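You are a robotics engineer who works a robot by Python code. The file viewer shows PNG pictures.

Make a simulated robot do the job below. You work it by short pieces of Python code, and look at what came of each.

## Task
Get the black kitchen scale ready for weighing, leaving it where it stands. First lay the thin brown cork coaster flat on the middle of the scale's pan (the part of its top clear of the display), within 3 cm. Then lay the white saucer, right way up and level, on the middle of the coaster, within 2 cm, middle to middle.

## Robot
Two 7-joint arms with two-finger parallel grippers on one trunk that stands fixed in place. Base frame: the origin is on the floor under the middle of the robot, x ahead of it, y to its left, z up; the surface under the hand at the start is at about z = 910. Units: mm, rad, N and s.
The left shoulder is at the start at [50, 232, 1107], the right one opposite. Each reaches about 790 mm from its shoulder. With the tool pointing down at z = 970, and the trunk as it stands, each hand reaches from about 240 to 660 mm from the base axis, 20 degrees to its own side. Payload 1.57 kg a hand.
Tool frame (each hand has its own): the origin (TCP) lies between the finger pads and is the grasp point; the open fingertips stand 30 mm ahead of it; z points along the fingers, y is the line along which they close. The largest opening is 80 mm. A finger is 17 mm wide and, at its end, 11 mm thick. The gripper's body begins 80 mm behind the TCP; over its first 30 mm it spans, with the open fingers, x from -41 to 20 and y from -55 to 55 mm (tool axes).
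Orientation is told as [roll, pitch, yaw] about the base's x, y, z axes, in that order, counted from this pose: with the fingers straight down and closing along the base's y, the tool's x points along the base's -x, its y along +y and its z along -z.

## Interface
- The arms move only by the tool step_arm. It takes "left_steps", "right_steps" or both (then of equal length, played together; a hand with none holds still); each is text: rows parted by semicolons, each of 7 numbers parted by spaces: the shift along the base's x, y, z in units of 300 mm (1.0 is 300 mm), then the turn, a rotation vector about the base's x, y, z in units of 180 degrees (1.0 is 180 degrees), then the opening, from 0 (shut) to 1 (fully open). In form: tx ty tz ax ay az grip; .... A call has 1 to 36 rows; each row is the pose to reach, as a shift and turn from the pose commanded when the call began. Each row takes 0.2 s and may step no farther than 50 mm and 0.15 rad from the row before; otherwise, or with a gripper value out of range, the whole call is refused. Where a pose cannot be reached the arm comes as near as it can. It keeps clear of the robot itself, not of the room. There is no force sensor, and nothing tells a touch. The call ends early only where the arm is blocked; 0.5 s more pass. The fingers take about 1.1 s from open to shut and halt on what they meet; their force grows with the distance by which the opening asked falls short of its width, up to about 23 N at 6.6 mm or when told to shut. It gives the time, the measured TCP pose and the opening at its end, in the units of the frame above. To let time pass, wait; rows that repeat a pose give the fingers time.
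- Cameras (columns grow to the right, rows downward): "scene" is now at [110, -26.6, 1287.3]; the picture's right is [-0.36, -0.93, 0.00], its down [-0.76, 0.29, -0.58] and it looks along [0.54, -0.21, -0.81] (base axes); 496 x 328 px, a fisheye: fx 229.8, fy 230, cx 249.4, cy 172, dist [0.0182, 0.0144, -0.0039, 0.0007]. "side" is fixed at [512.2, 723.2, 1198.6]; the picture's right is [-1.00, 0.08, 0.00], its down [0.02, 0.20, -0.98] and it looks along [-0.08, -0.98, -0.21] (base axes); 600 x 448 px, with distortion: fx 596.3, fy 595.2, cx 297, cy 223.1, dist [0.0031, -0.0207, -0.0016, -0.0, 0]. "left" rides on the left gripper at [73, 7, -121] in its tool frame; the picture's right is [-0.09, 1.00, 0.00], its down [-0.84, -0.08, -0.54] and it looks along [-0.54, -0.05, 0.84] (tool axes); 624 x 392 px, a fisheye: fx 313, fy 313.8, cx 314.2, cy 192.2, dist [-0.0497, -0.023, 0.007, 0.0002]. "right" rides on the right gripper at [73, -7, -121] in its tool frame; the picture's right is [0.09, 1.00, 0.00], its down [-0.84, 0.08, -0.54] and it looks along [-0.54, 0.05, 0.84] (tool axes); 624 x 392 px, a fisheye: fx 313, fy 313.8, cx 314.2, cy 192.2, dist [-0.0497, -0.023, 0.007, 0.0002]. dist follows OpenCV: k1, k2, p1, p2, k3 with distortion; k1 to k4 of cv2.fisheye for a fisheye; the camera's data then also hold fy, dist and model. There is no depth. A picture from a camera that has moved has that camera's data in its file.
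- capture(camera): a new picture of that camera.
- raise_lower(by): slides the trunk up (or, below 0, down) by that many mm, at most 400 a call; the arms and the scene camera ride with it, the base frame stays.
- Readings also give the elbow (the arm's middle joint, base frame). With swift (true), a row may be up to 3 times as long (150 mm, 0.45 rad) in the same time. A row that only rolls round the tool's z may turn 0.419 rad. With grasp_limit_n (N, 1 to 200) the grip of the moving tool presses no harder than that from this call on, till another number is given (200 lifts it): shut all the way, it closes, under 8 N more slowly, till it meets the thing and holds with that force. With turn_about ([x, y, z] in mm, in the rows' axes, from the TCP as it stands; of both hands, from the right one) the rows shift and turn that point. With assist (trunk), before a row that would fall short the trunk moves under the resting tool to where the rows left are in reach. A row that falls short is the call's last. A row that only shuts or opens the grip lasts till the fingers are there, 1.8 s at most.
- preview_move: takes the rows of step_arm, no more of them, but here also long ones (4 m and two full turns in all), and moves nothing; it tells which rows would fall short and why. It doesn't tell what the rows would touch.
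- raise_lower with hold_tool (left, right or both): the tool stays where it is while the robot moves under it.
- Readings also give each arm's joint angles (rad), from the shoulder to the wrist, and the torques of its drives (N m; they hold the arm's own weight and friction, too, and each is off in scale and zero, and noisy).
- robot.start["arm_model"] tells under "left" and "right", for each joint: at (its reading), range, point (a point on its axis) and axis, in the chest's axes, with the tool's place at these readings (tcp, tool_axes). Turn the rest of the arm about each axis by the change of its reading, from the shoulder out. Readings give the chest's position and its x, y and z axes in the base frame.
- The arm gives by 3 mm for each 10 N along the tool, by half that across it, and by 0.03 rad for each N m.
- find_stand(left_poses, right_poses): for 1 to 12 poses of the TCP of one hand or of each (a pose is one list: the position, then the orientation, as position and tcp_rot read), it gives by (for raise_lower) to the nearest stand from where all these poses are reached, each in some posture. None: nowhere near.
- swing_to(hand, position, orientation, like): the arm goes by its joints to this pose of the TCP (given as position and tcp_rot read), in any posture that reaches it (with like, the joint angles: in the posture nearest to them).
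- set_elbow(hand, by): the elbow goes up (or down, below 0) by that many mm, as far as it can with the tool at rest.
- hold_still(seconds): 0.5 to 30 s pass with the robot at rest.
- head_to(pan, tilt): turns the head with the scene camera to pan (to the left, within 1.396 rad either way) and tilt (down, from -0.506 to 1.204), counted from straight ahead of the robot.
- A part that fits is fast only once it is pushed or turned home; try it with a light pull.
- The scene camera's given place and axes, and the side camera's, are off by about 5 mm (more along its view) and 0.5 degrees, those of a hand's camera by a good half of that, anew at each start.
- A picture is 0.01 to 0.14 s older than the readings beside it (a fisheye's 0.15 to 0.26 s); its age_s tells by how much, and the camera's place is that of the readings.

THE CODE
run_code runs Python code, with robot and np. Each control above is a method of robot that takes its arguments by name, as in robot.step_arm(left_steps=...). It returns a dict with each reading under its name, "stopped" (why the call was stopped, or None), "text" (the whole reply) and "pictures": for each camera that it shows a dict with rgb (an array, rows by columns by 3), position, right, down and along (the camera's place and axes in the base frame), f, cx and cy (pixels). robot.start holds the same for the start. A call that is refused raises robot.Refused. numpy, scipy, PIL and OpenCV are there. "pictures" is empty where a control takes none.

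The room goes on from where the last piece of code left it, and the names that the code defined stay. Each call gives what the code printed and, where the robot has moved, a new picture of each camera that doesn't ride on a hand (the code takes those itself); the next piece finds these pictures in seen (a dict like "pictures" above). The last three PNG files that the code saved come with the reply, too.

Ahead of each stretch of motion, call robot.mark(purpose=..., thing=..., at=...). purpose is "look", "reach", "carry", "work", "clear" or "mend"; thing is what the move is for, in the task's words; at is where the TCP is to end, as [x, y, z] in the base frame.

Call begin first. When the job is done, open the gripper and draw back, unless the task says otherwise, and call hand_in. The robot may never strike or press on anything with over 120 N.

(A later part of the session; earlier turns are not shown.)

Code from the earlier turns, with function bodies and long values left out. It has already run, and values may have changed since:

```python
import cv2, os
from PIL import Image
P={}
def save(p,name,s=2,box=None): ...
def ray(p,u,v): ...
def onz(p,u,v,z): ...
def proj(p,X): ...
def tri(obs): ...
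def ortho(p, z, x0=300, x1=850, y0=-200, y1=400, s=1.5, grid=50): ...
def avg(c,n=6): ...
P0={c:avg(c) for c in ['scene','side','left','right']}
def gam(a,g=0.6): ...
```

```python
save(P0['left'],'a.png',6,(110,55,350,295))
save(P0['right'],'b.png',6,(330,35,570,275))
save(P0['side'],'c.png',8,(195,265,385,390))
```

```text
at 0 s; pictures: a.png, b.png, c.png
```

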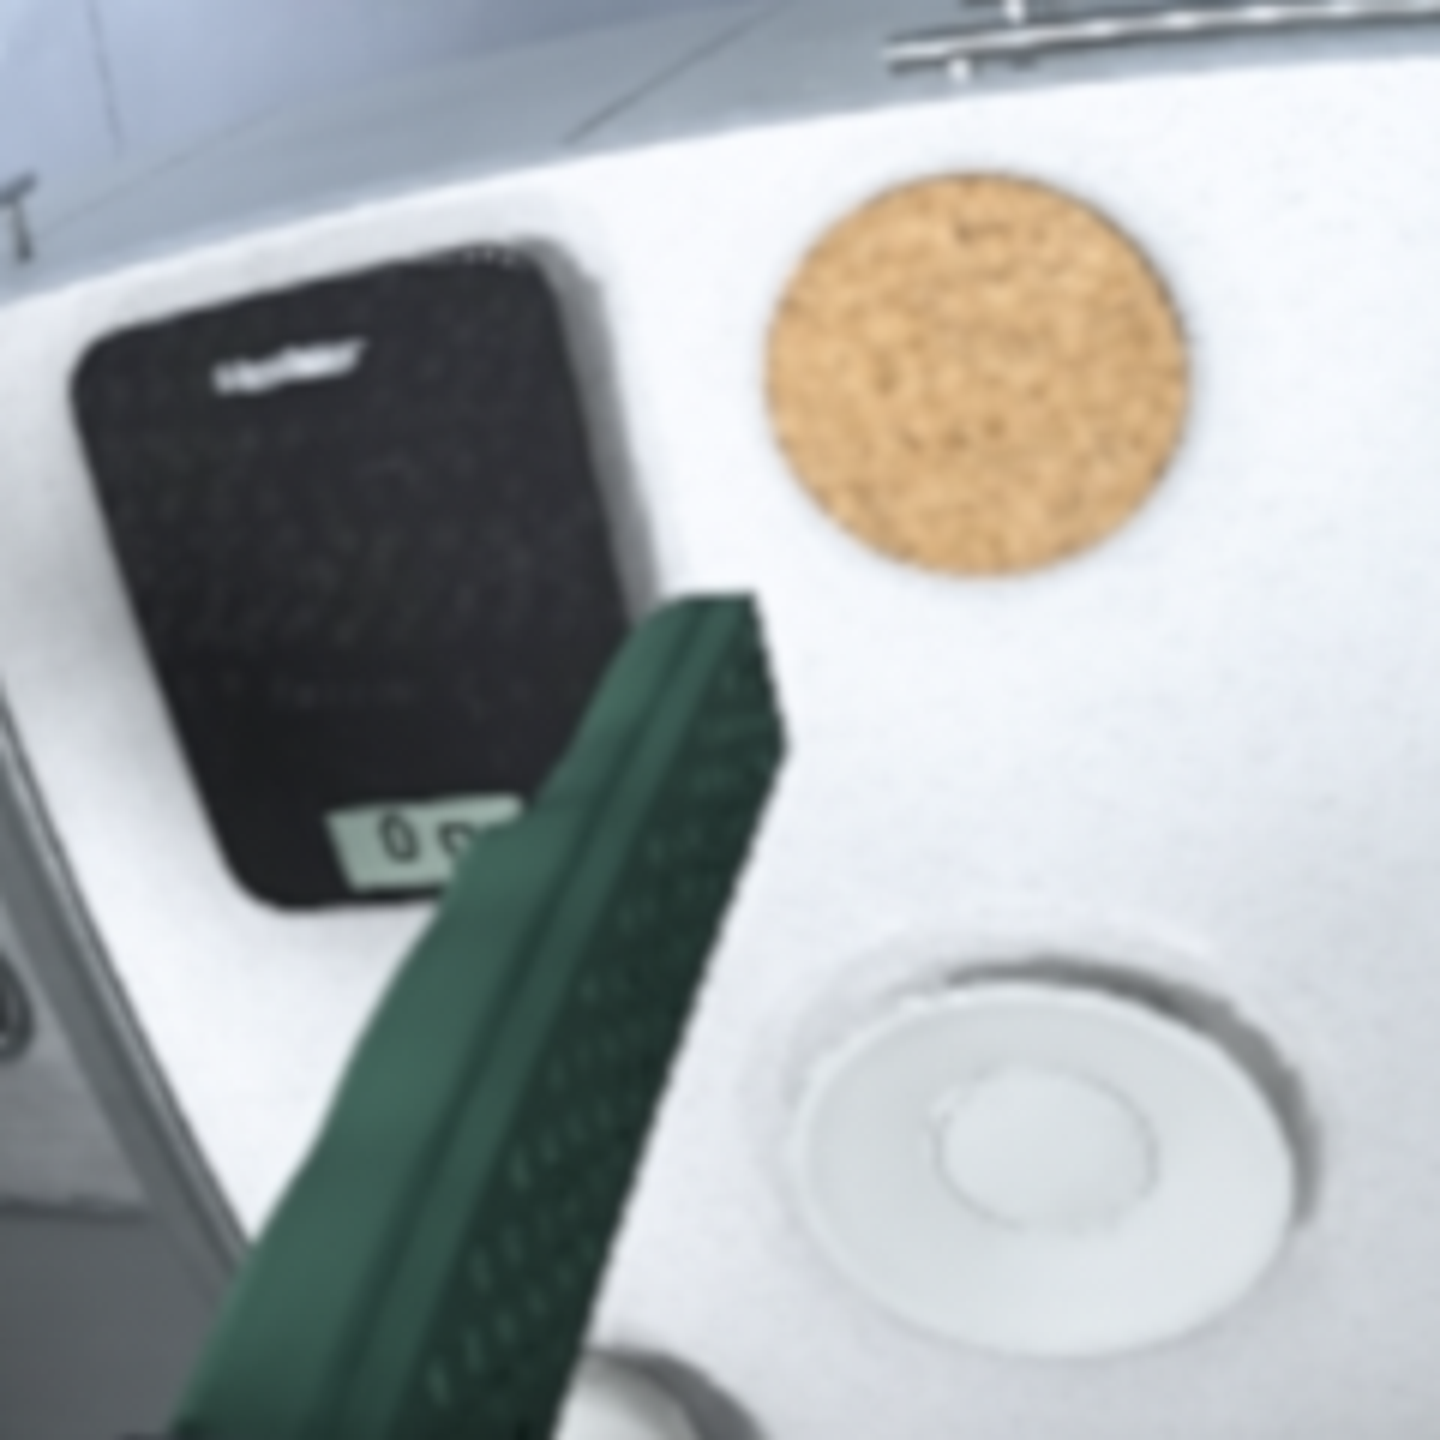

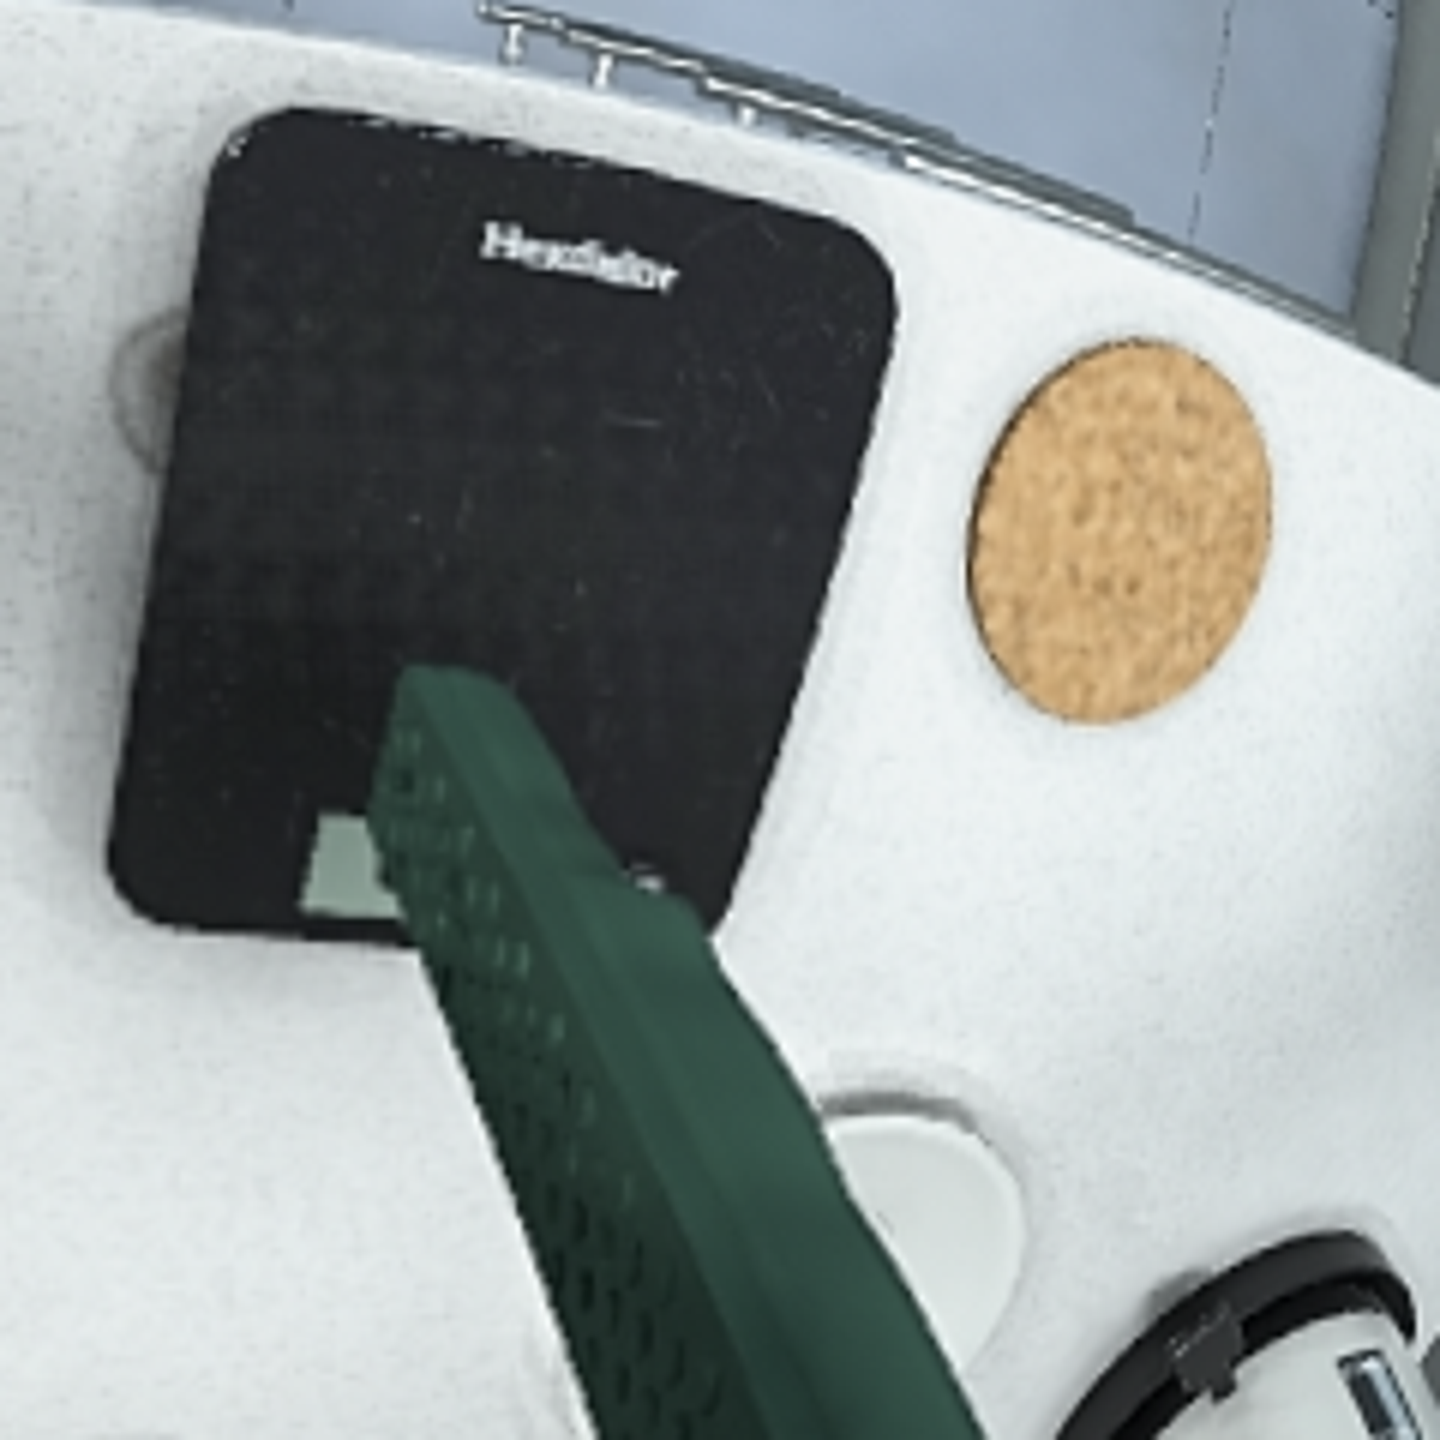

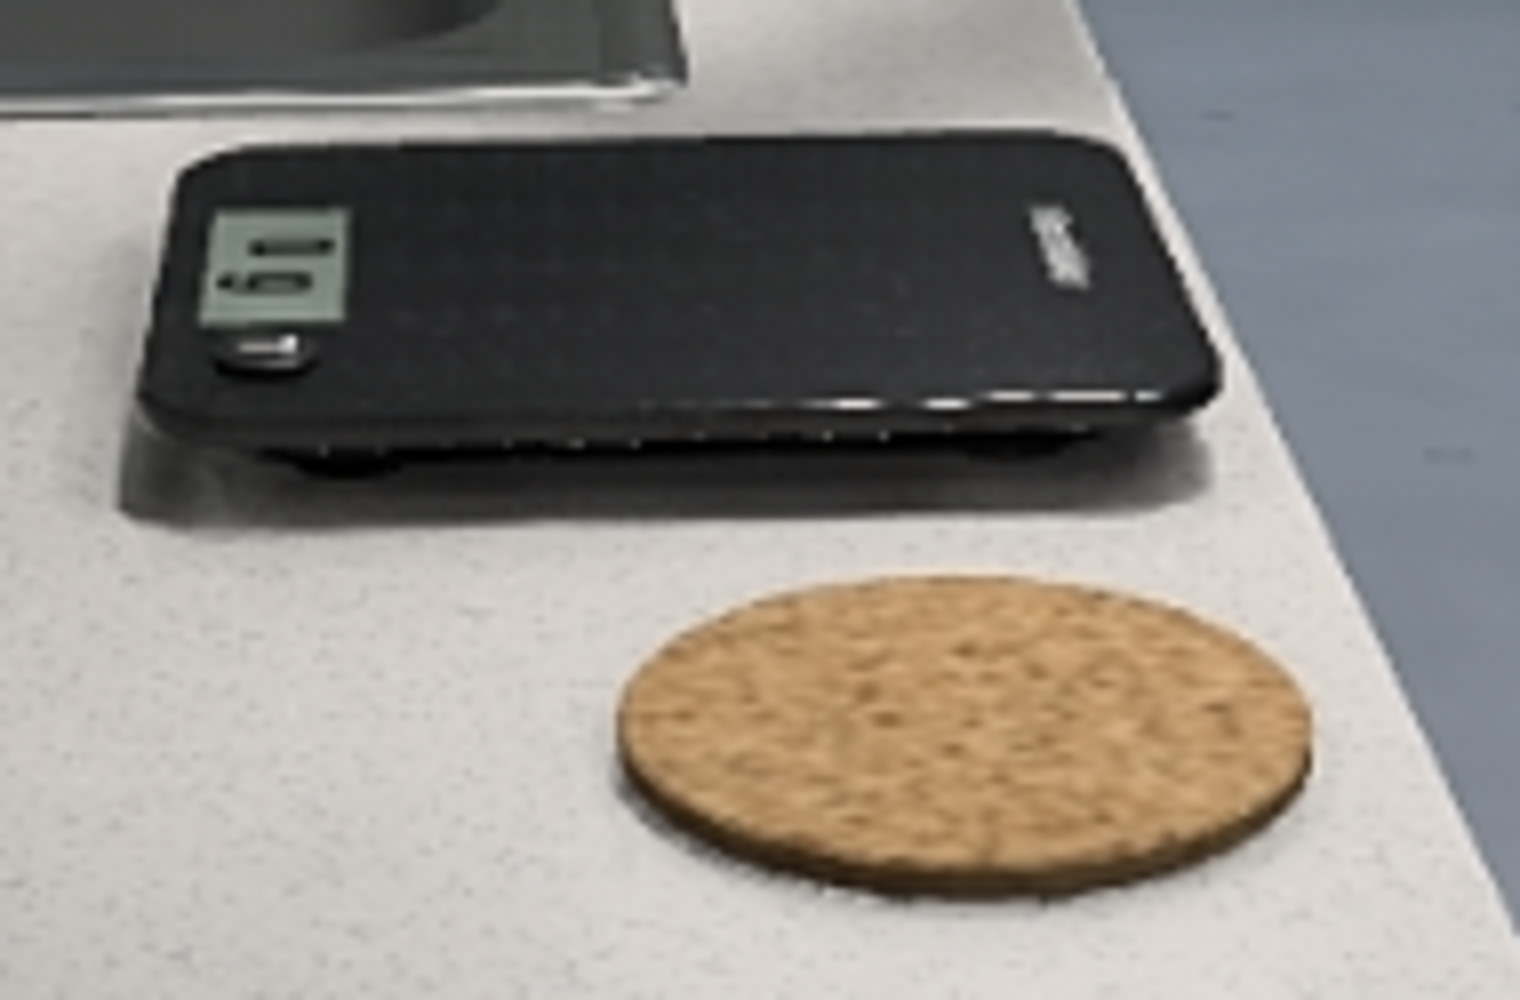

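```python
from scipy.spatial.transform import Rotation as Rot
R0=np.diag([-1.,1,-1])
def toolR(rpy): return Rot.from_euler('xyz',rpy).as_matrix()@R0
S=robot.start
def tool2base(pos,rpy,X): return np.array(pos)+np.atleast_2d(X)@toolR(rpy).T
def overlay(p,pts,box,s,col=(255,0,0),g=1.0,r=2):
    a=gam(np.asarray(p['rgb']),g)
    im=np.array(Image.fromarray(a).crop(box).resize((int((box[2]-box[0])*s),int((box[3]-box[1])*s)),Image.BICUBIC))
    if pts is not None and len(pts):
        for u,v in proj(p,pts):
            cv2.circle(im,(int(round((u+.5-box[0])*s)),int(round((v+.5-box[1])*s))),r,col,-1)
    return im
tips=np.array([[x,y,30] for x in(-8.5,8.5) for y in(-51,-40,40,51)])
TL=tool2base(S['left_position'],S['left_tcp_rot'],tips);TR=tool2base(S['right_position'],S['right_tcp_rot'],tips)
a=overlay(P0['left'],TL,(200,120,450,200),6,g=.7);b=overlay(P0['right'],TR,(200,120,450,200),6,g=.7)
Image.fromarray(np.vstack([a,b])).save('a.png')
Image.fromarray(overlay(P0['side'],np.vstack([TL,TR]),(280,90,430,170),9,g=.7)).save('b.png')
a=overlay(P0['scene'],np.vstack([TL,TR]),(0,50,100,125),9,g=.7);b=overlay(P0['scene'],np.vstack([TL,TR]),(240,10,340,85),9,g=.7)
Image.fromarray(np.vstack([a,b])).save('c.png')
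```

```text
at 0 s; pictures: a.png, b.png, c.png
```

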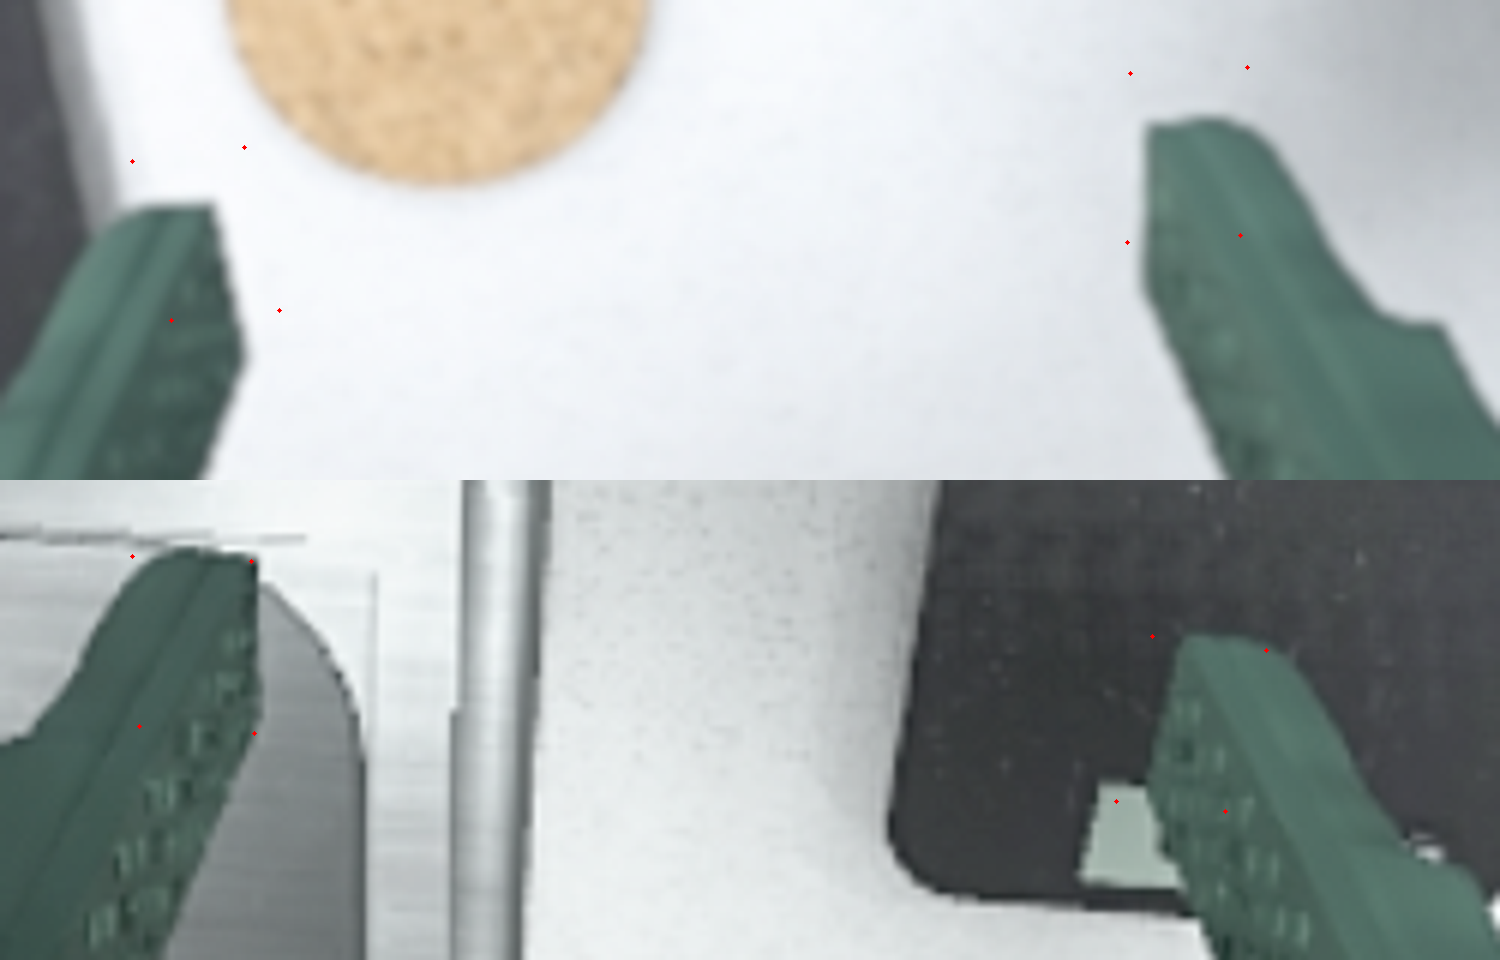

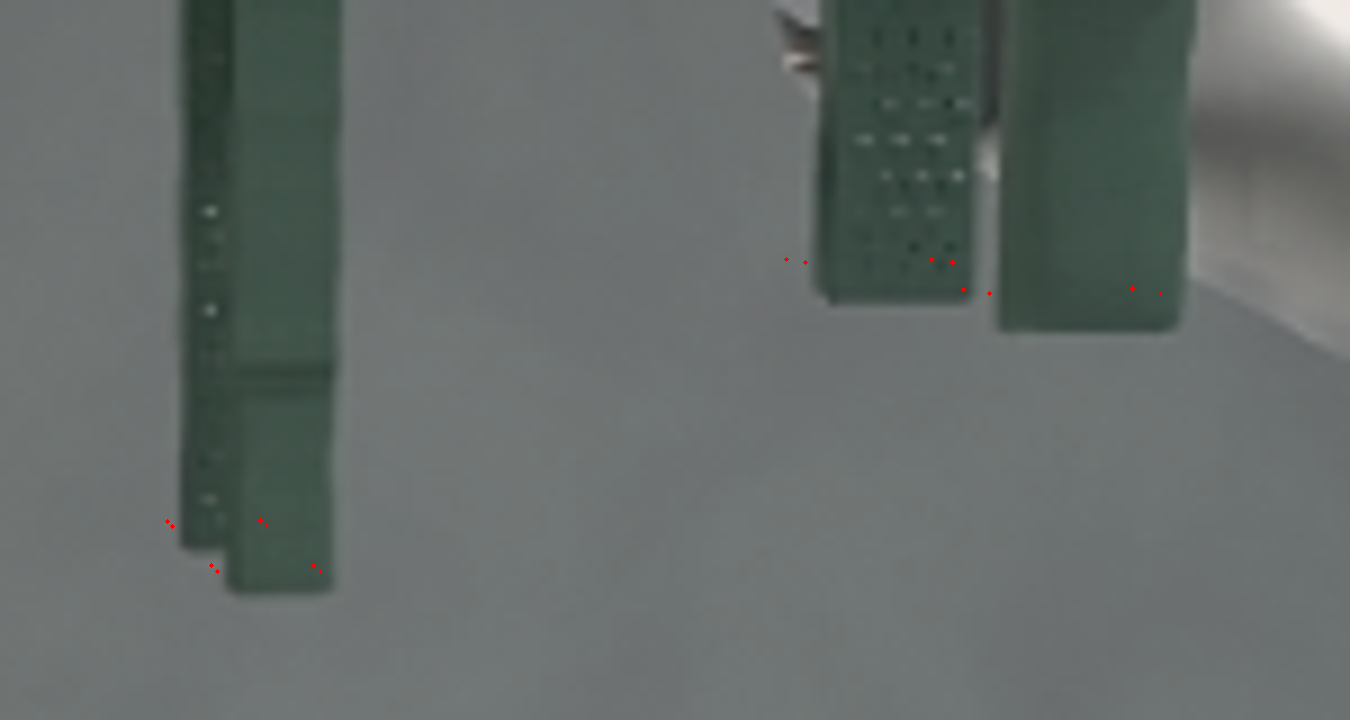

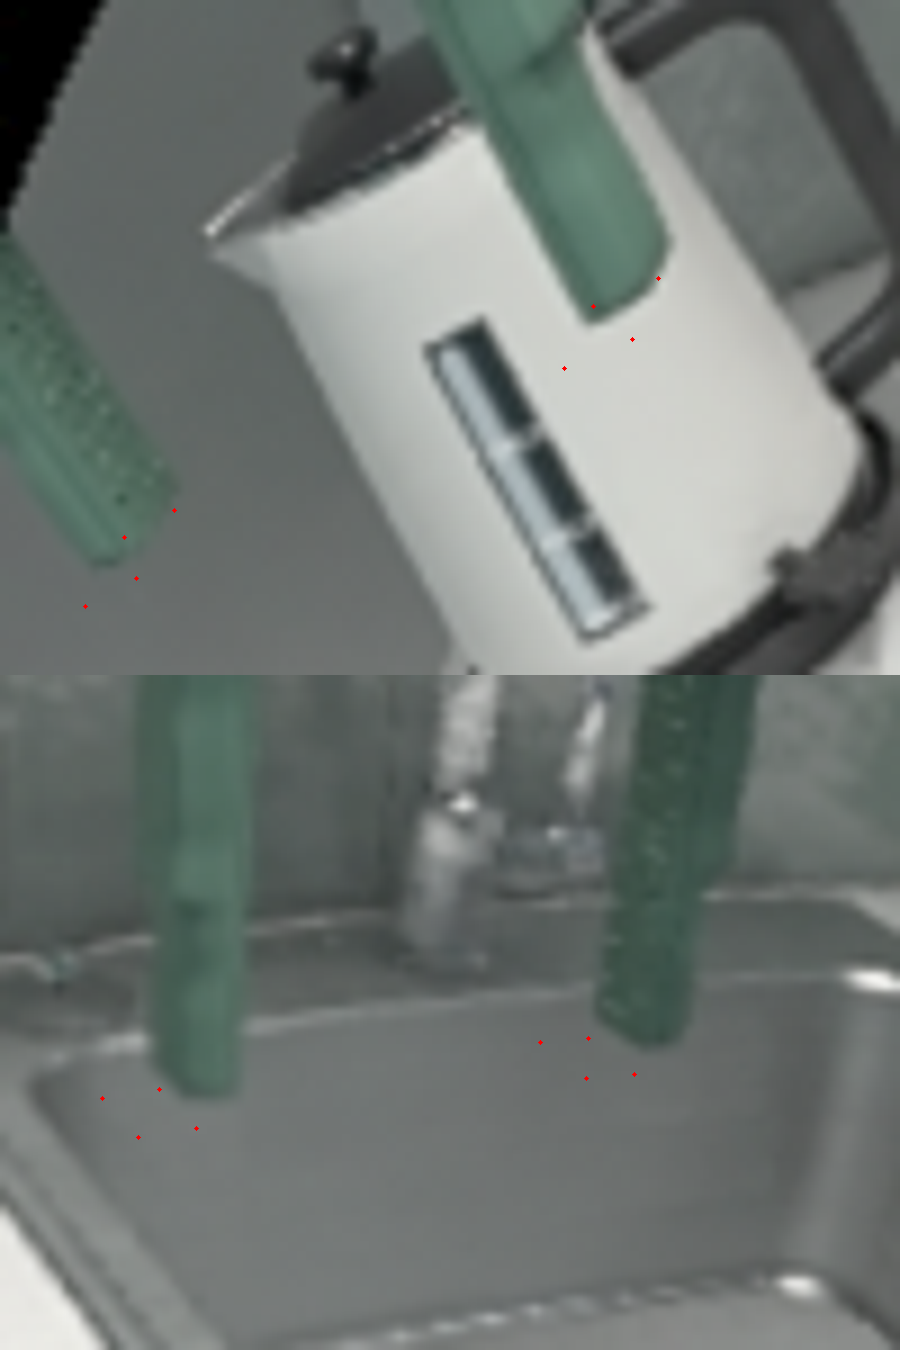

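```python
from scipy.optimize import least_squares
from scipy.ndimage import map_coordinates, gaussian_filter
def Z(pts,s,off): return np.array(pts,float).reshape(-1,2)/s+np.array(off)-0.5
def adj(p,d):
    q=dict(p);Rm=Rot.from_rotvec(d[3:6]).as_matrix()
    q['position']=np.array(p['position'])+d[:3]
    for k in('right','down','along'): q[k]=Rm@np.array(p[k])
    return q
def orthon(p):
    M=np.array([p['right'],p['down'],p['along']],float);U,_,V=np.linalg.svd(M);M=U@V
    q=dict(p);q['right'],q['down'],q['along']=M;return q
def rays(p,uv):
    K=np.array([[p['f'],0,p['cx']],[0,p.get('fy',p['f']),p['cy']],[0,0,1.]])
    pts=np.array(uv,float).reshape(-1,1,2)
    n=(cv2.fisheye.undistortPoints(pts,K,np.array(p['dist'],float).reshape(4,1)) if p['model']=='fisheye' else cv2.undistortPoints(pts,K,np.array(p['dist'],float)))[:,0]
    d=n[:,:1]*p['right']+n[:,1:]*p['down']+p['along'];return d/np.linalg.norm(d,axis=1)[:,None]
def onzs(p,uv,z):
    d=rays(p,uv);o=p['position'];return o+d*((z-o[2])/d[:,2])[:,None]
def circ(c,r,n=180):
    t=np.linspace(0,2*np.pi,n,endpoint=False);return np.stack([c[0]+r*np.cos(t),c[1]+r*np.sin(t),np.full(n,c[2])],1)
def curve_res(p,pts3,uv,closed=True):
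    c=proj(p,pts3);nx=np.roll(c,-1,0)
    if not closed: c=c[:-1];nx=nx[:-1]
    mid=(c+nx)/2
    i=np.argmin(((uv[:,None]-mid[None])**2).sum(2),1)
    t=nx[i]-c[i];t/=np.linalg.norm(t,axis=1)[:,None];w=uv-c[i]
    return t[:,0]*w[:,1]-t[:,1]*w[:,0]
def edges(p,pts3,chan,rng=5,sign=0,closed=True):
    c=proj(p,pts3);t=np.roll(c,-1,0)-np.roll(c,1,0)
    if not closed: t=np.gradient(c,axis=0)
    t/=np.linalg.norm(t,axis=1)[:,None];n=np.stack([t[:,1],-t[:,0]],1)
    ss=np.arange(-rng,rng+.01,.1);out=[]
    for ci,ni in zip(c,n):
        q=ci+ss[:,None]*ni;v=map_coordinates(chan,[q[:,1],q[:,0]],order=3,mode='nearest');g=np.gradient(v)
        j=np.argmax(np.abs(g) if sign==0 else sign*g);out.append(q[j])
    return np.array(out)
def corkch(p):
    a=np.asarray(p['rgb']).astype(float);return gaussian_filter(a[...,2],0.5)
cams=['scene','side','left','right'];B={c:orthon(P0[c]) for c in cams}
zo={'scene':(10,(110,70)),'left':(6,(110,55)),'right':(6,(330,35)),'side':(8,(195,265))}
pt={'D1':{'scene':(1127,437),'left':(325,815),'right':(320,815),'side':(349,209)},
'D2':{'scene':(1103,373),'left':(355,890),'right':(300,912),'side':(215,210)},
'D3':{'scene':(878,503),'left':(520,797),'side':(345,324)},
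'D4':{'scene':(856,436),'side':(197,325)},
'logo':{'scene':(1160,843),'left':(290,366),'right':(580,259),'side':(1058,248)}}
pt={k:{c:Z(v,*zo[c])[0] for c,v in d.items()} for k,d in pt.items()}
rim={'side':Z([(120,425),(135,465),(200,520),(300,562),(450,590),(600,596),(800,579),(1000,529),(1200,450),(1300,386),(1348,300),(1320,225),(1250,175),(1100,132),(930,120),(700,135),(500,178),(300,260),(170,350)],9,(25,305)),
'left':Z([(1040,983),(1130,1000),(1220,1050),(1280,1130),(1295,1200),(1270,1270),(1190,1335),(1070,1357),(950,1335),(850,1270),(797,1170),(810,1090),(870,1030),(950,995)],6,(110,55)),
'scene':Z([(130,400),(160,455),(250,482),(350,472),(450,432),(550,365),(612,290),(622,235),(580,175),(480,153),(350,180),(230,255),(150,335)],10,(110,70)),
'right':Z([(830,1120),(900,1113),(970,1140),(1015,1200),(1022,1270),(990,1345)],6,(330,35))}
ring={'side':Z([(495,465),(560,522),(700,535),(850,513),(980,455),(1028,395),(980,340),(850,320),(700,340),(550,400)],9,(25,305)),
'left':Z([(1040,1066),(1110,1085),(1155,1150),(1130,1210),(1055,1232),(980,1210),(938,1145),(970,1085)],6,(110,55)),
'scene':Z([(275,385),(300,412),(350,413),(440,385),(490,310),(455,277),(390,285),(310,330)],10,(110,70))}
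# fingertips: (cam,hand,sx,sy,uv)
ft=[('left','left',1,-1,Z((214,203),6,(200,120))),('left','left',-1,-1,Z((247,357),6,(200,120))),('left','left',1,1,Z((1147,123),6,(200,120))),('left','left',-1,1,Z((1142,285),6,(200,120))),
('right','right',1,-1,Z((257,80),6,(200,120))),('right','right',-1,-1,Z((262,238),6,(200,120))),('right','right',1,1,Z((1183,157),6,(200,120))),('right','right',-1,1,Z((1145,310),6,(200,120))),
('side','left',-1,-1,Z((826,303),9,(280,90))),('side','left',1,-1,Z((970,303),9,(280,90))),('side','left',-1,1,Z((999,329),9,(280,90))),
('side','right',-1,-1,Z((184,549),9,(280,90))),('side','right',-1,1,Z((227,592),9,(280,90))),('side','right',1,1,Z((329,592),9,(280,90))),
('scene','left',-1,1,Z((180,490),9,(0,50))),('scene','left',1,1,Z((128,562),9,(0,50))),('scene','left',1,-1,Z((592,323),9,(0,50))),
('scene','right',1,1,Z((238,420),9,(240,10))),('scene','right',-1,-1,Z((596,343),9,(240,10))),('scene','right',1,-1,Z((643,377),9,(240,10)))]
c0={'scene':(450,83),'left':(451,83),'right':(443,93),'side':(442,88)}
cork={c:edges(B[c],circ((*c0[c],910),51,40),corkch(B[c]),3) for c in cams}
e0={'scene':378,'left':381,'right':374,'side':377}
yr={'scene':(-450,300),'left':(-200,380),'right':(-500,0),'side':(-700,250)}
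cedge={}
for c in cams:
    ys=np.linspace(*yr[c],20);a=np.asarray(B[c]['rgb']).astype(float)
    cedge[c]=edges(B[c],np.stack([np.full(20,e0[c]),ys,np.full(20,910)],1),gaussian_filter(a[...,0],.5),3,closed=False)
names=['zc','th','cx','cy','cr','ex','ea','zs','sx','sy','sz','sr','iz','ir','w']
x0=np.r_[np.zeros(24),[910,4,445,87,50,378,0,928,685,70,928,73,916,31,8],[535,-105,560,-105,535,-45,560,-45,405,-75]]
def cork_sil(p,c,r,zc,th):
    top=circ((c[0],c[1],zc+th),r);v=p['position'][:2]-top[:,:2];nrm=top[:,:2]-np.array(c[:2])
    top[(v*nrm).sum(1)>0,2]=zc;return top
def res(x,verbose=False):
    C={c:adj(B[c],x[6*i:6*i+6]) for i,c in enumerate(cams)};v=dict(zip(names,x[24:39]));PP=x[39:].reshape(-1,2);r={}
    for i,c in enumerate(cams):
        s=(5,.009) if c in('scene','side') else (3,.005)
        r['pr'+c]=np.r_[x[6*i:6*i+3]/s[0],x[6*i+3:6*i+6]/s[1]]
        r['cork'+c]=curve_res(C[c],cork_sil(C[c],(v['cx'],v['cy']),v['cr'],v['zc'],v['th']),cork[c])/.8
        ys=np.linspace(-900,500,100)
        r['edge'+c]=curve_res(C[c],np.stack([v['ex']+v['ea']*ys,ys,np.full(100,v['zc'])],1),cedge[c],False)/.8
        r['rim'+c]=curve_res(C[c],circ((v['sx'],v['sy'],v['sz']),v['sr']),rim[c])/.7
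        if c in ring: r['ring'+c]=curve_res(C[c],circ((v['sx'],v['sy'],v['iz']),v['ir']),ring[c])/.7
    for j,(k,d) in enumerate(pt.items()):
        r[k]=np.concatenate([proj(C[c],[*PP[j],v['zs']])[0]-uv for c,uv in d.items()])/.5
    r['ft']=np.concatenate([proj(C[c],tool2base(S[h+'_position'],S[h+'_tcp_rot'],[sx*v['w'],sy*40,30]))[0]-uv[0] for c,h,sx,sy,uv in ft])/.9
    r['z']=np.array([(v['zc']-910)/4])
    if verbose:
        for k in r: print(k,np.round(np.sqrt(np.mean(r[k]**2)),2),end='; ')
    return np.concatenate(list(r.values()))
sol=least_squares(res,x0,loss='soft_l1',x_scale=np.r_[np.tile([1,1,1,.002,.002,.002],4),np.ones(6),.002,np.ones(18)])
res(sol.x,True);sd=np.sqrt(np.diag(np.linalg.inv(sol.jac.T@sol.jac)))
print();print(np.round(sol.x[:24].reshape(4,6),4))
for n,a,b in zip(names,sol.x[24:],sd[24:]): print(n,round(a,3),round(b,2))
print(sol.x[39:].reshape(-1,2).round(1))
CAL={c:sol.x[6*i:6*i+6] for i,c in enumerate(cams)};C={c:adj(B[c],CAL[c]) for c in cams}
V=dict(zip(names,sol.x[24:39]))
Image.fromarray(np.hstack([ortho(C[c],V['zs'],360,600,-180,30,2.5,20) for c in ['right','scene','side']])).save('a.png')
```

```text
prscene 0.85; corkscene 0.27; edgescene 0.25; rimscene 0.54; ringscene 0.58; prside 0.43; corkside 0.43; edgeside 0.94; rimside 0.73; ringside 0.76; prleft 1.22; corkleft 0.21; edgeleft 1.21; rimleft 0.75; ringleft 1.14; prright 0.69; corkright 0.25; edgeright 1.66; rimright 1.41; D1 0.27; D2 0.45; D3 0.29; D4 0.53; logo 0.56; ft 0.69; z 0.2; 
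[[ 5.3337e+00  3.3769e+00 -6.5720e+00  6.3000e-03  2.0000e-04  6.6000e-03]
 [ 3.4305e+00 -2.2126e+00  2.6370e+00 -1.7000e-03  3.1000e-03 -1.4000e-03]
 [ 1.1690e-01  6.9810e-01 -8.4370e+00  1.1000e-03  4.6000e-03 -6.0000e-04]
 [ 1.6928e+00 -1.8187e+00 -3.3050e+00  2.9000e-03 -3.9000e-03 -1.1000e-03]]
zc 910.806 0.94
th 5.176 0.45
cx 444.623 0.83
cy 87.125 0.73
cr 49.542 0.21
ex 377.922 0.73
ea 0.002 0.0
zs 928.9 0.95
sx 678.321 1.35
sy 70.725 1.01
sz 930.481 1.12
sr 73.42 0.37
iz 917.781 1.19
ir 32.286 0.37
w 7.822 0.18
[[ 535.3 -109.7]
 [ 559.6 -109.4]
 [ 535.1  -47.9]
 [ 559.9  -47.9]
 [ 409.9  -79.6]]
at 0 s; pictures: a.png
```

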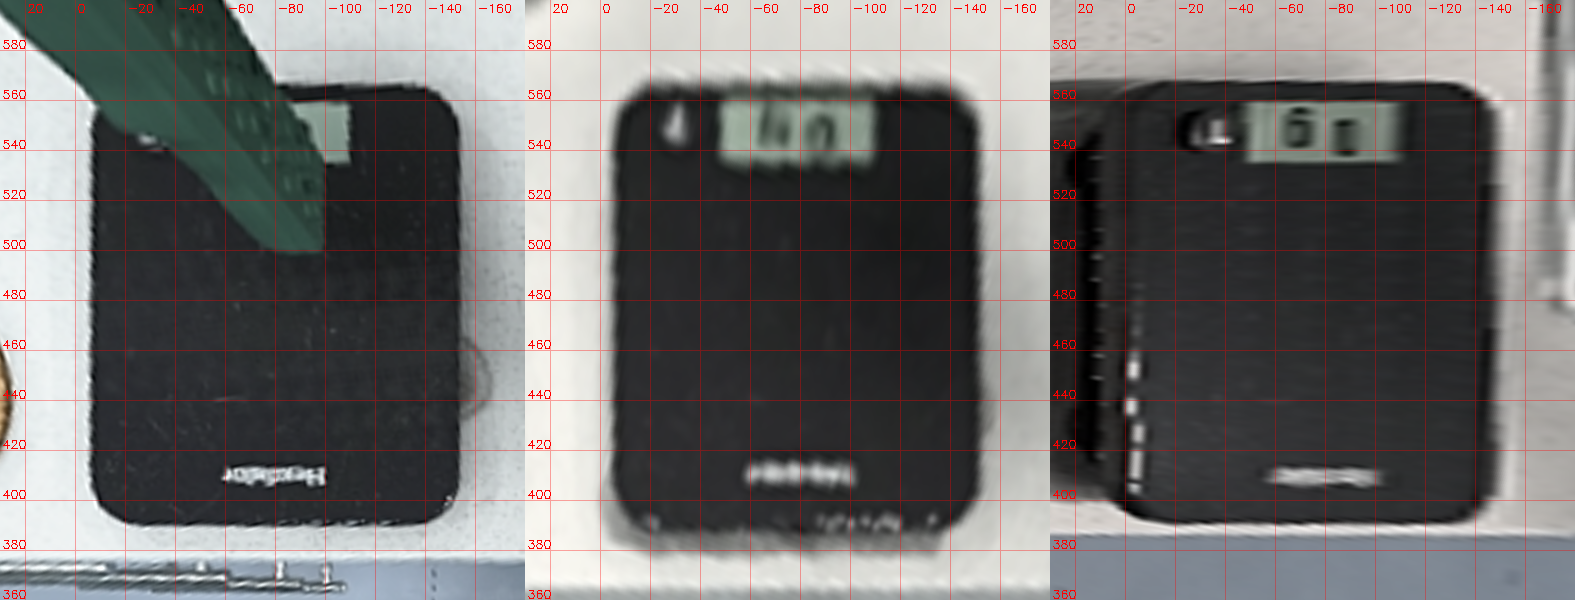

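```python
def Rtool(psi,th):
    psi=np.radians(psi);th=np.radians(th)
    z=np.array([np.cos(th)*np.cos(psi),np.cos(th)*np.sin(psi),-np.sin(th)]);x=np.array([np.sin(psi),-np.cos(psi),0]);return np.stack([x,np.cross(z,x),z],1)
def rpy(Rm): return Rot.from_matrix(Rm@R0.T).as_euler('xyz')
CMD={'p':np.array(S['left_position'],float),'R':toolR(S['left_tcp_rot']),'g':80.}
def rowtxt(poses):
    out=[]
    for p,Rm,g in poses:
        t=(np.array(p)-CMD['p'])/300;a=Rot.from_matrix(Rm@CMD['R'].T).as_rotvec()/np.pi
        out.append(' '.join(f'{v:.5f}' for v in [*t,*a,np.clip(g/80,0,1)]))
    return '; '.join(out)
def tipP(tip,psi,th,g):
    Rm=Rtool(psi,th);return (np.array(tip,float)-30*Rm[:,2],Rm,g)
def test(seq):
    r=robot.preview_move(left_steps=rowtxt(seq));print(r['text']);return r
for yaw in(-30,-40,-50):
    seq=[tipP((506,87,960),-90,90,44),tipP((506,87,912),-90,90,44),tipP((448,87,912),-90,90,44),tipP((445,90,950),-85,85,44),tipP((370,120,950),-60,45,30),tipP((335,130,915),yaw,0,24),tipP((368,102,913),yaw,0,24),
     tipP((368,102,950),yaw,0,0),tipP((386,-18,950),yaw,0,0),tipP((386,-18,931),yaw,0,0),tipP((365,0,945),yaw,20,14),tipP((423,-47,945),yaw,20,14),tipP((450,40,990),yaw,25,14),tipP((625,105,925),-33,25,14),tipP((625,105,990),-33,25,0),tipP((418,-36,990),-45,25,0),tipP((418,-36,945),-45,25,0)]
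    print('---',yaw);r=test(seq)
print(r.keys())
```

```text
--- -30
left hand would fall short: row 6, 7, 8, 9, 10, 11, 12, 13 (row 6: joint 4 at its end (1 is at the shoulder); short by 67.0 mm and 0.838 rad; another posture of the arm reaches the last pose; with assist the robot looks for a place from which the rows are in reach)
--- -40
left hand would fall short: row 6, 7, 8, 9, 10, 11, 12 (row 6: joint 4 at its end (1 is at the shoulder); short by 63.0 mm and 0.733 rad; another posture of the arm reaches the last pose; with assist the robot looks for a place from which the rows are in reach)
--- -50
left hand would fall short: row 6, 7, 11 (row 6: joint 4 at its end (1 is at the shoulder); short by 57.0 mm and 0.628 rad; another posture of the arm reaches the last pose; with assist the robot looks for a place from which the rows are in reach)
dict_keys(['stopped', 'text', 'left hand would fall short', 'pictures'])
at 0 s; pictures: scene, side
```

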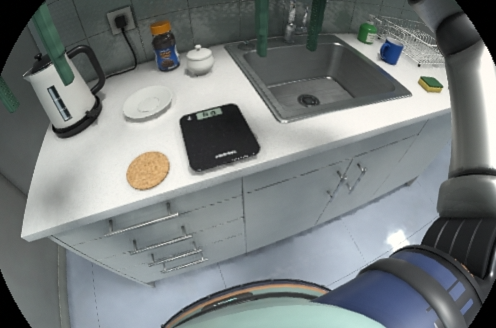

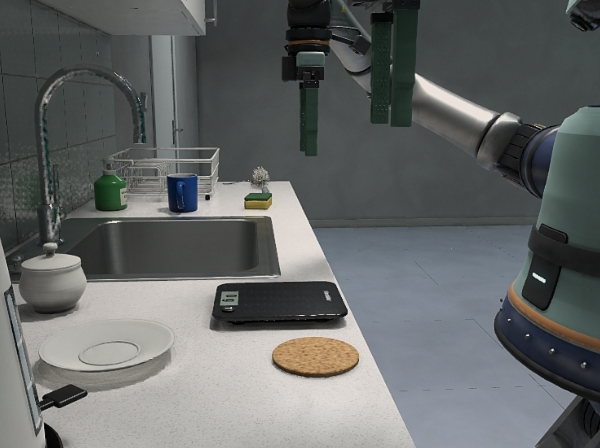

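```python
AM=S['arm_model']
def fk(q,h='left',dz=0,full=False):
    m=AM[h];Rm=np.eye(3);t=np.zeros(3);pts=[];axs=[]
    for i in range(7):
        a=np.array(m['axis'][i],float);a/=np.linalg.norm(a);p=np.array(m['point'][i],float)
        pts.append(Rm@p+t);axs.append(Rm@a)
        Ri=Rot.from_rotvec(a*(q[i]-m['at'][i])).as_matrix();t=t+Rm@(p-Ri@p);Rm=Rm@Ri
    o=np.array([0,-0.8,1106.4+dz]);T=Rm@np.array(m['tcp'])+t+o;RT=Rm@np.array(m['tool_axes']).T
    return (T,RT,np.array(pts)+o,np.array(axs)) if full else (T,RT)
def ik(p,Rm,q0,h='left',dz=0,wreg=0.5):
    lo,hi=np.array(AM[h]['range']).T
    def f(q):
        T,RT=fk(q,h,dz);return np.r_[T-p,200*Rot.from_matrix(RT@Rm.T).as_rotvec(),wreg*(q-q0)]
    s=least_squares(f,np.clip(q0,lo+1e-3,hi-1e-3),bounds=(lo,hi));return s.x,np.linalg.norm(s.fun[:6])
q0=np.array(S['left_joint angles'])
T,RT,pts,axs=fk(q0,full=True);print(T,pts.round(0))
for q4 in (2.0,2.2,2.3,2.4,2.513):
    q=q0.copy();q[3]=q4;_,_,pp,_=fk(q,full=True);print(q4,np.linalg.norm(pp[5]-pp[1]).round(0))
for yaw in(-30,-40,-50,-60):
  for tip in[(340,125,913),(368,102,913),(368,102,950),(386,-18,950)]:
    p,Rm,_=tipP(tip,yaw,0,0);w=p-210*Rm[:,2]
    print(yaw,tip,w.round(0),[int(np.linalg.norm(w-np.array([50,232,1107+dz]))) for dz in(0,60,100,140,165)],int(np.hypot(*w[:2])))
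```

```text
[ 382.85825803  149.77957807 1207.34041769] [[  50.  167. 1106.]
 [  50.  231. 1106.]
 [ 106.  276. 1158.]
 [ 245.  362. 1285.]
 [ 297.  302. 1335.]
 [ 383.  150. 1417.]
 [ 383.  150. 1362.]]
2.0 347.0
2.2 299.0
2.3 273.0
2.4 247.0
2.513 217.0
-30 (340, 125, 913) [132. 245. 913.] [211, 267, 305, 344, 368] 278
-30 (368, 102, 913) [160. 222. 913.] [223, 277, 314, 351, 375] 273
-30 (368, 102, 950) [160. 222. 950.] [192, 243, 279, 316, 340] 273
-30 (386, -18, 950) [178. 102. 950.] [240, 283, 315, 348, 370] 205
-40 (340, 125, 913) [156. 279. 913.] [226, 279, 316, 353, 377] 319
-40 (368, 102, 913) [184. 256. 913.] [237, 288, 324, 360, 384] 315
-40 (368, 102, 950) [184. 256. 950.] [207, 256, 290, 326, 349] 315
-40 (386, -18, 950) [202. 136. 950.] [238, 281, 313, 347, 368] 243
-50 (340, 125, 913) [186. 309. 913.] [248, 298, 332, 368, 391] 360
-50 (368, 102, 913) [214. 286. 913.] [259, 306, 340, 375, 398] 356
-50 (368, 102, 950) [214. 286. 950.] [233, 277, 309, 343, 365] 356
-50 (386, -18, 950) [232. 166. 950.] [249, 290, 321, 354, 375] 284
-60 (340, 125, 913) [220. 333. 913.] [276, 321, 354, 388, 409] 398
-60 (368, 102, 913) [248. 310. 913.] [287, 331, 362, 396, 417] 396
-60 (368, 102, 950) [248. 310. 950.] [264, 303, 333, 365, 385] 396
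-60 (386, -18, 950) [266. 190. 950.] [270, 309, 338, 369, 390] 326
at 0 s; pictures: none, as the robot has not moved
```

```python
from scipy.spatial.transform import Slerp
def dense(seq,dp=25,da=.12):
    out=[]
    for a,b in zip(seq[:-1],seq[1:]):
        rv=Rot.from_matrix(b[1]@a[1].T).as_rotvec();n=int(max(1,np.ceil(max(np.linalg.norm(b[0]-a[0])/dp,np.linalg.norm(rv)/da))))
        for i in range(1,n+1): out.append((a[0]+(b[0]-a[0])*i/n,Rot.from_rotvec(rv*i/n).as_matrix()@a[1],b[2],i==n))
    return out
yaw=-38
seq=[(CMD['p'],CMD['R'],80),tipP((506,87,960),-90,90,44),tipP((506,87,912),-90,90,44),tipP((448,87,912),-90,90,44),tipP((445,90,950),-85,85,44),tipP((370,120,950),-60,45,30),tipP((335,130,915),yaw,0,24),tipP((368,102,913),yaw,0,24),
     tipP((368,102,950),yaw,0,0),tipP((386,-18,950),-45,0,0),tipP((386,-18,931),-45,0,0),tipP((365,0,945),-45,20,14),tipP((423,-47,945),-45,20,14),tipP((450,40,990),-40,25,14),tipP((625,105,925),-33,25,14),tipP((625,105,990),-33,25,0),tipP((418,-36,990),-45,25,0),tipP((418,-36,945),-45,25,0)]
for dz in(100,150):
    q=q0.copy()
    for d in np.linspace(0,dz,6): q,e=ik(CMD['p'],CMD['R'],q,dz=d)
    print('dz',dz,q.round(2));em=0;q4=0
    for p,Rm,g,last in dense(seq):
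        q,e=ik(p,Rm,q,dz=dz);em=max(em,e);q4=max(q4,q[3])
        if last: print(p.round(0),q.round(2),round(em,1),round(q4,2),fk(q,dz=dz,full=True)[2][3].round(0));em=0;q4=0
r=robot.find_stand(left_poses=[[*map(float,s[0]),*map(float,rpy(s[1]))] for s in [seq[i] for i in(2,3,5,6,7,8,9,10,11,12,14,17)]]);print(r['text'])
```

```text
dz 100 [ 2.18  0.65 -1.63  1.75  2.11 -1.79  1.14]
[506.  87. 990.] [ 1.73  0.33 -1.84  1.34  1.77 -1.39  0.98] 0.0 1.75 [ 332.  309. 1247.]
[506.  87. 942.] [ 1.65  0.32 -1.88  1.33  1.72 -1.31  0.98] 0.0 1.34 [ 335.  305. 1223.]
[448.  87. 942.] [ 1.69  0.41 -1.91  1.63  1.67 -1.28  1.18] 0.0 1.63 [ 326.  332. 1233.]
[445.  93. 980.] [ 1.74  0.51 -1.85  1.71  1.73 -1.28  1.24] 0.0 1.71 [ 313.  359. 1247.]
[359. 138. 971.] [ 1.5   1.28 -1.88  2.38  1.16 -0.55  1.73] 0.0 2.38 [ 151.  508. 1193.]
[311. 148. 915.] [-0.75  0.43 -0.08  2.15 -0.78  0.42  2.58] 0.0 2.43 [-117.  354.  996.]
[344. 120. 913.] [-0.58  0.45 -0.22  2.11 -0.84  0.29  2.63] 0.0 2.13 [-80. 356. 972.]
[344. 120. 950.] [-0.57  0.58 -0.26  2.24 -0.83  0.14  2.71] 0.0 2.24 [-68. 388. 986.]
[365.   3. 950.] [-0.1   0.56 -0.8   2.13 -0.8  -0.15  2.67] 0.0 2.23 [ 39. 376. 949.]
[365.   3. 931.] [-0.16  0.5  -0.73  2.07 -0.83 -0.06  2.65] 0.0 2.07 [ 22. 361. 943.]
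[345.  20. 955.] [ 0.27  0.8  -1.11  2.4  -0.19 -0.71  2.4 ] 0.0 2.4 [117. 430. 998.]
[403. -27. 955.] [ 0.47  0.59 -1.14  2.18 -0.05 -0.75  2.33] 0.0 2.33 [172. 380. 983.]
[ 429.   57. 1003.] [ 0.63  0.85 -1.04  2.33  0.28 -0.84  2.34] 0.0 2.33 [ 179.  442. 1045.]
[602. 120. 938.] [ 0.85  0.72 -1.15  1.6   0.55 -0.41  2.12] 0.0 2.25 [ 231.  412. 1059.]
[ 602.  120. 1003.] [ 0.98  0.78 -1.15  1.72  0.68 -0.54  2.11] 0.0 1.72 [ 240.  424. 1089.]
[ 399.  -17. 1003.] [ 0.69  0.63 -1.18  2.32  0.18 -0.98  2.36] 0.0 2.32 [ 214.  390. 1019.]
[399. -17. 958.] [ 0.59  0.64 -1.22  2.23  0.06 -0.85  2.37] 0.0 2.28 [ 193.  391. 1004.]
dz 150 [ 2.11  0.69 -1.68  1.86  2.03 -1.68  1.18]
[506.  87. 990.] [ 1.64  0.32 -1.88  1.32  1.71 -1.31  0.98] 0.0 1.85 [ 335.  305. 1271.]
[506.  87. 942.] [ 1.56  0.29 -1.92  1.27  1.66 -1.23  0.97] 0.0 1.3 [ 337.  298. 1245.]
[448.  87. 942.] [ 1.59  0.39 -1.95  1.58  1.59 -1.2   1.19] 0.0 1.58 [ 330.  326. 1256.]
[445.  93. 980.] [ 1.65  0.49 -1.9   1.68  1.64 -1.19  1.25] 0.0 1.68 [ 318.  354. 1272.]
[359. 138. 971.] [ 1.33  1.23 -1.88  2.3   0.96 -0.46  1.8 ] 0.0 2.3 [ 161.  503. 1222.]
[311. 148. 915.] [-0.67  0.48 -0.19  1.95 -0.45  0.48  2.22] 0.0 2.31 [ -97.  364. 1038.]
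[344. 120. 913.] [-0.52  0.45 -0.29  1.91 -0.48  0.38  2.24] 0.0 1.94 [ -67.  354. 1015.]
[344. 120. 950.] [-0.54  0.52 -0.29  2.06 -0.47  0.27  2.29] 0.0 2.06 [ -67.  373. 1026.]
[365.   3. 950.] [-0.23  0.42 -0.66  1.95 -0.54  0.07  2.29] 0.0 2.05 [  4. 339. 986.]
[365.   3. 931.] [-0.25  0.38 -0.63  1.88 -0.55  0.15  2.26] 0.0 1.88 [ -2. 329. 983.]
[345.  20. 955.] [ 0.03  0.71 -0.95  2.25 -0.19 -0.53  2.22] 0.0 2.25 [  68.  410. 1022.]
[403. -27. 955.] [ 0.26  0.52 -1.02  2.05 -0.07 -0.59  2.17] 0.0 2.19 [ 128.  363. 1004.]
[ 429.   57. 1003.] [ 0.39  0.78 -0.93  2.23  0.21 -0.73  2.2 ] 0.0 2.23 [ 144.  427. 1057.]
[602. 120. 938.] [ 0.73  0.65 -1.09  1.48  0.53 -0.32  2.03] 0.0 2.15 [ 221.  395. 1080.]
[ 602.  120. 1003.] [ 0.83  0.72 -1.08  1.63  0.61 -0.47  2.04] 0.0 1.63 [ 228.  412. 1106.]
[ 399.  -17. 1003.] [ 0.46  0.59 -1.09  2.22  0.1  -0.85  2.22] 0.0 2.22 [ 170.  381. 1032.]
[399. -17. 958.] [ 0.37  0.59 -1.11  2.11 -0.   -0.71  2.23] 0.0 2.17 [ 151.  379. 1022.]
by: 100.0
at 0 s; pictures: scene, side
```

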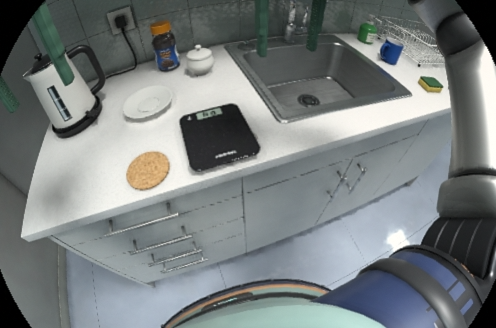

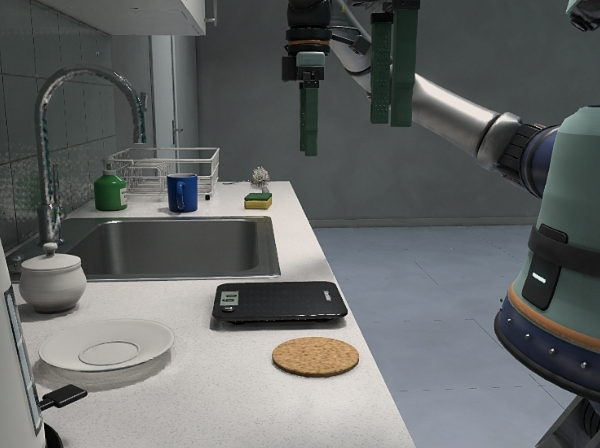

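```python
print('wall',onz(C['left'],510,20,0),onz(C['left'],502,160,0))
robot.mark(purpose='reach',thing='cork coaster',at=[506,87,942])
r=robot.raise_lower(by=150,hold_tool='left');print(r['text'])
LAST=r
r=test(seq[1:])
```

```text
wall [ 265.47436831 1104.14607017    0.        ] [1038.58547513 1127.79652812    0.        ]
clock: 2.8
left_position: [382.5, 150.6, 1207.4]
left_tcp_rot: [0.001, -0.001, 0.002]
left_finger_gap: 79.8
left_joint angles: [2.101, 0.689, -1.663, 1.857, 2.035, -1.693, 1.18]
left_joint torques: [10.49, -2.55, 4.77, -2.21, 0.03, -0.04, -0.21]
left_elbow: [256.2, 403.3, 1374.9]
right_position: [426.6, -205.9, 1300.2]
right_tcp_rot: [0.0, 0.0, 0.001]
right_finger_gap: 80.0
right_joint angles: [2.105, 0.661, -1.477, 1.471, -1.161, 2.014, -2.217]
right_joint torques: [11.24, -1.29, 5.88, -1.39, 0.19, 0.09, -0.09]
right_elbow: [263.2, -396.8, 1380.2]
trunk travel left (down, up): [-425.0, 18.0]
chest position: [0.3, -0.2, 1253.2]
chest axes: [[1.0, 0.0, 0.0], [0.0, 1.0, 0.0], [0.0, 0.0, 1.0]]
head pan, tilt: [-0.365, 0.948]
every row is in reach
at 3 s; pictures: scene, side
```

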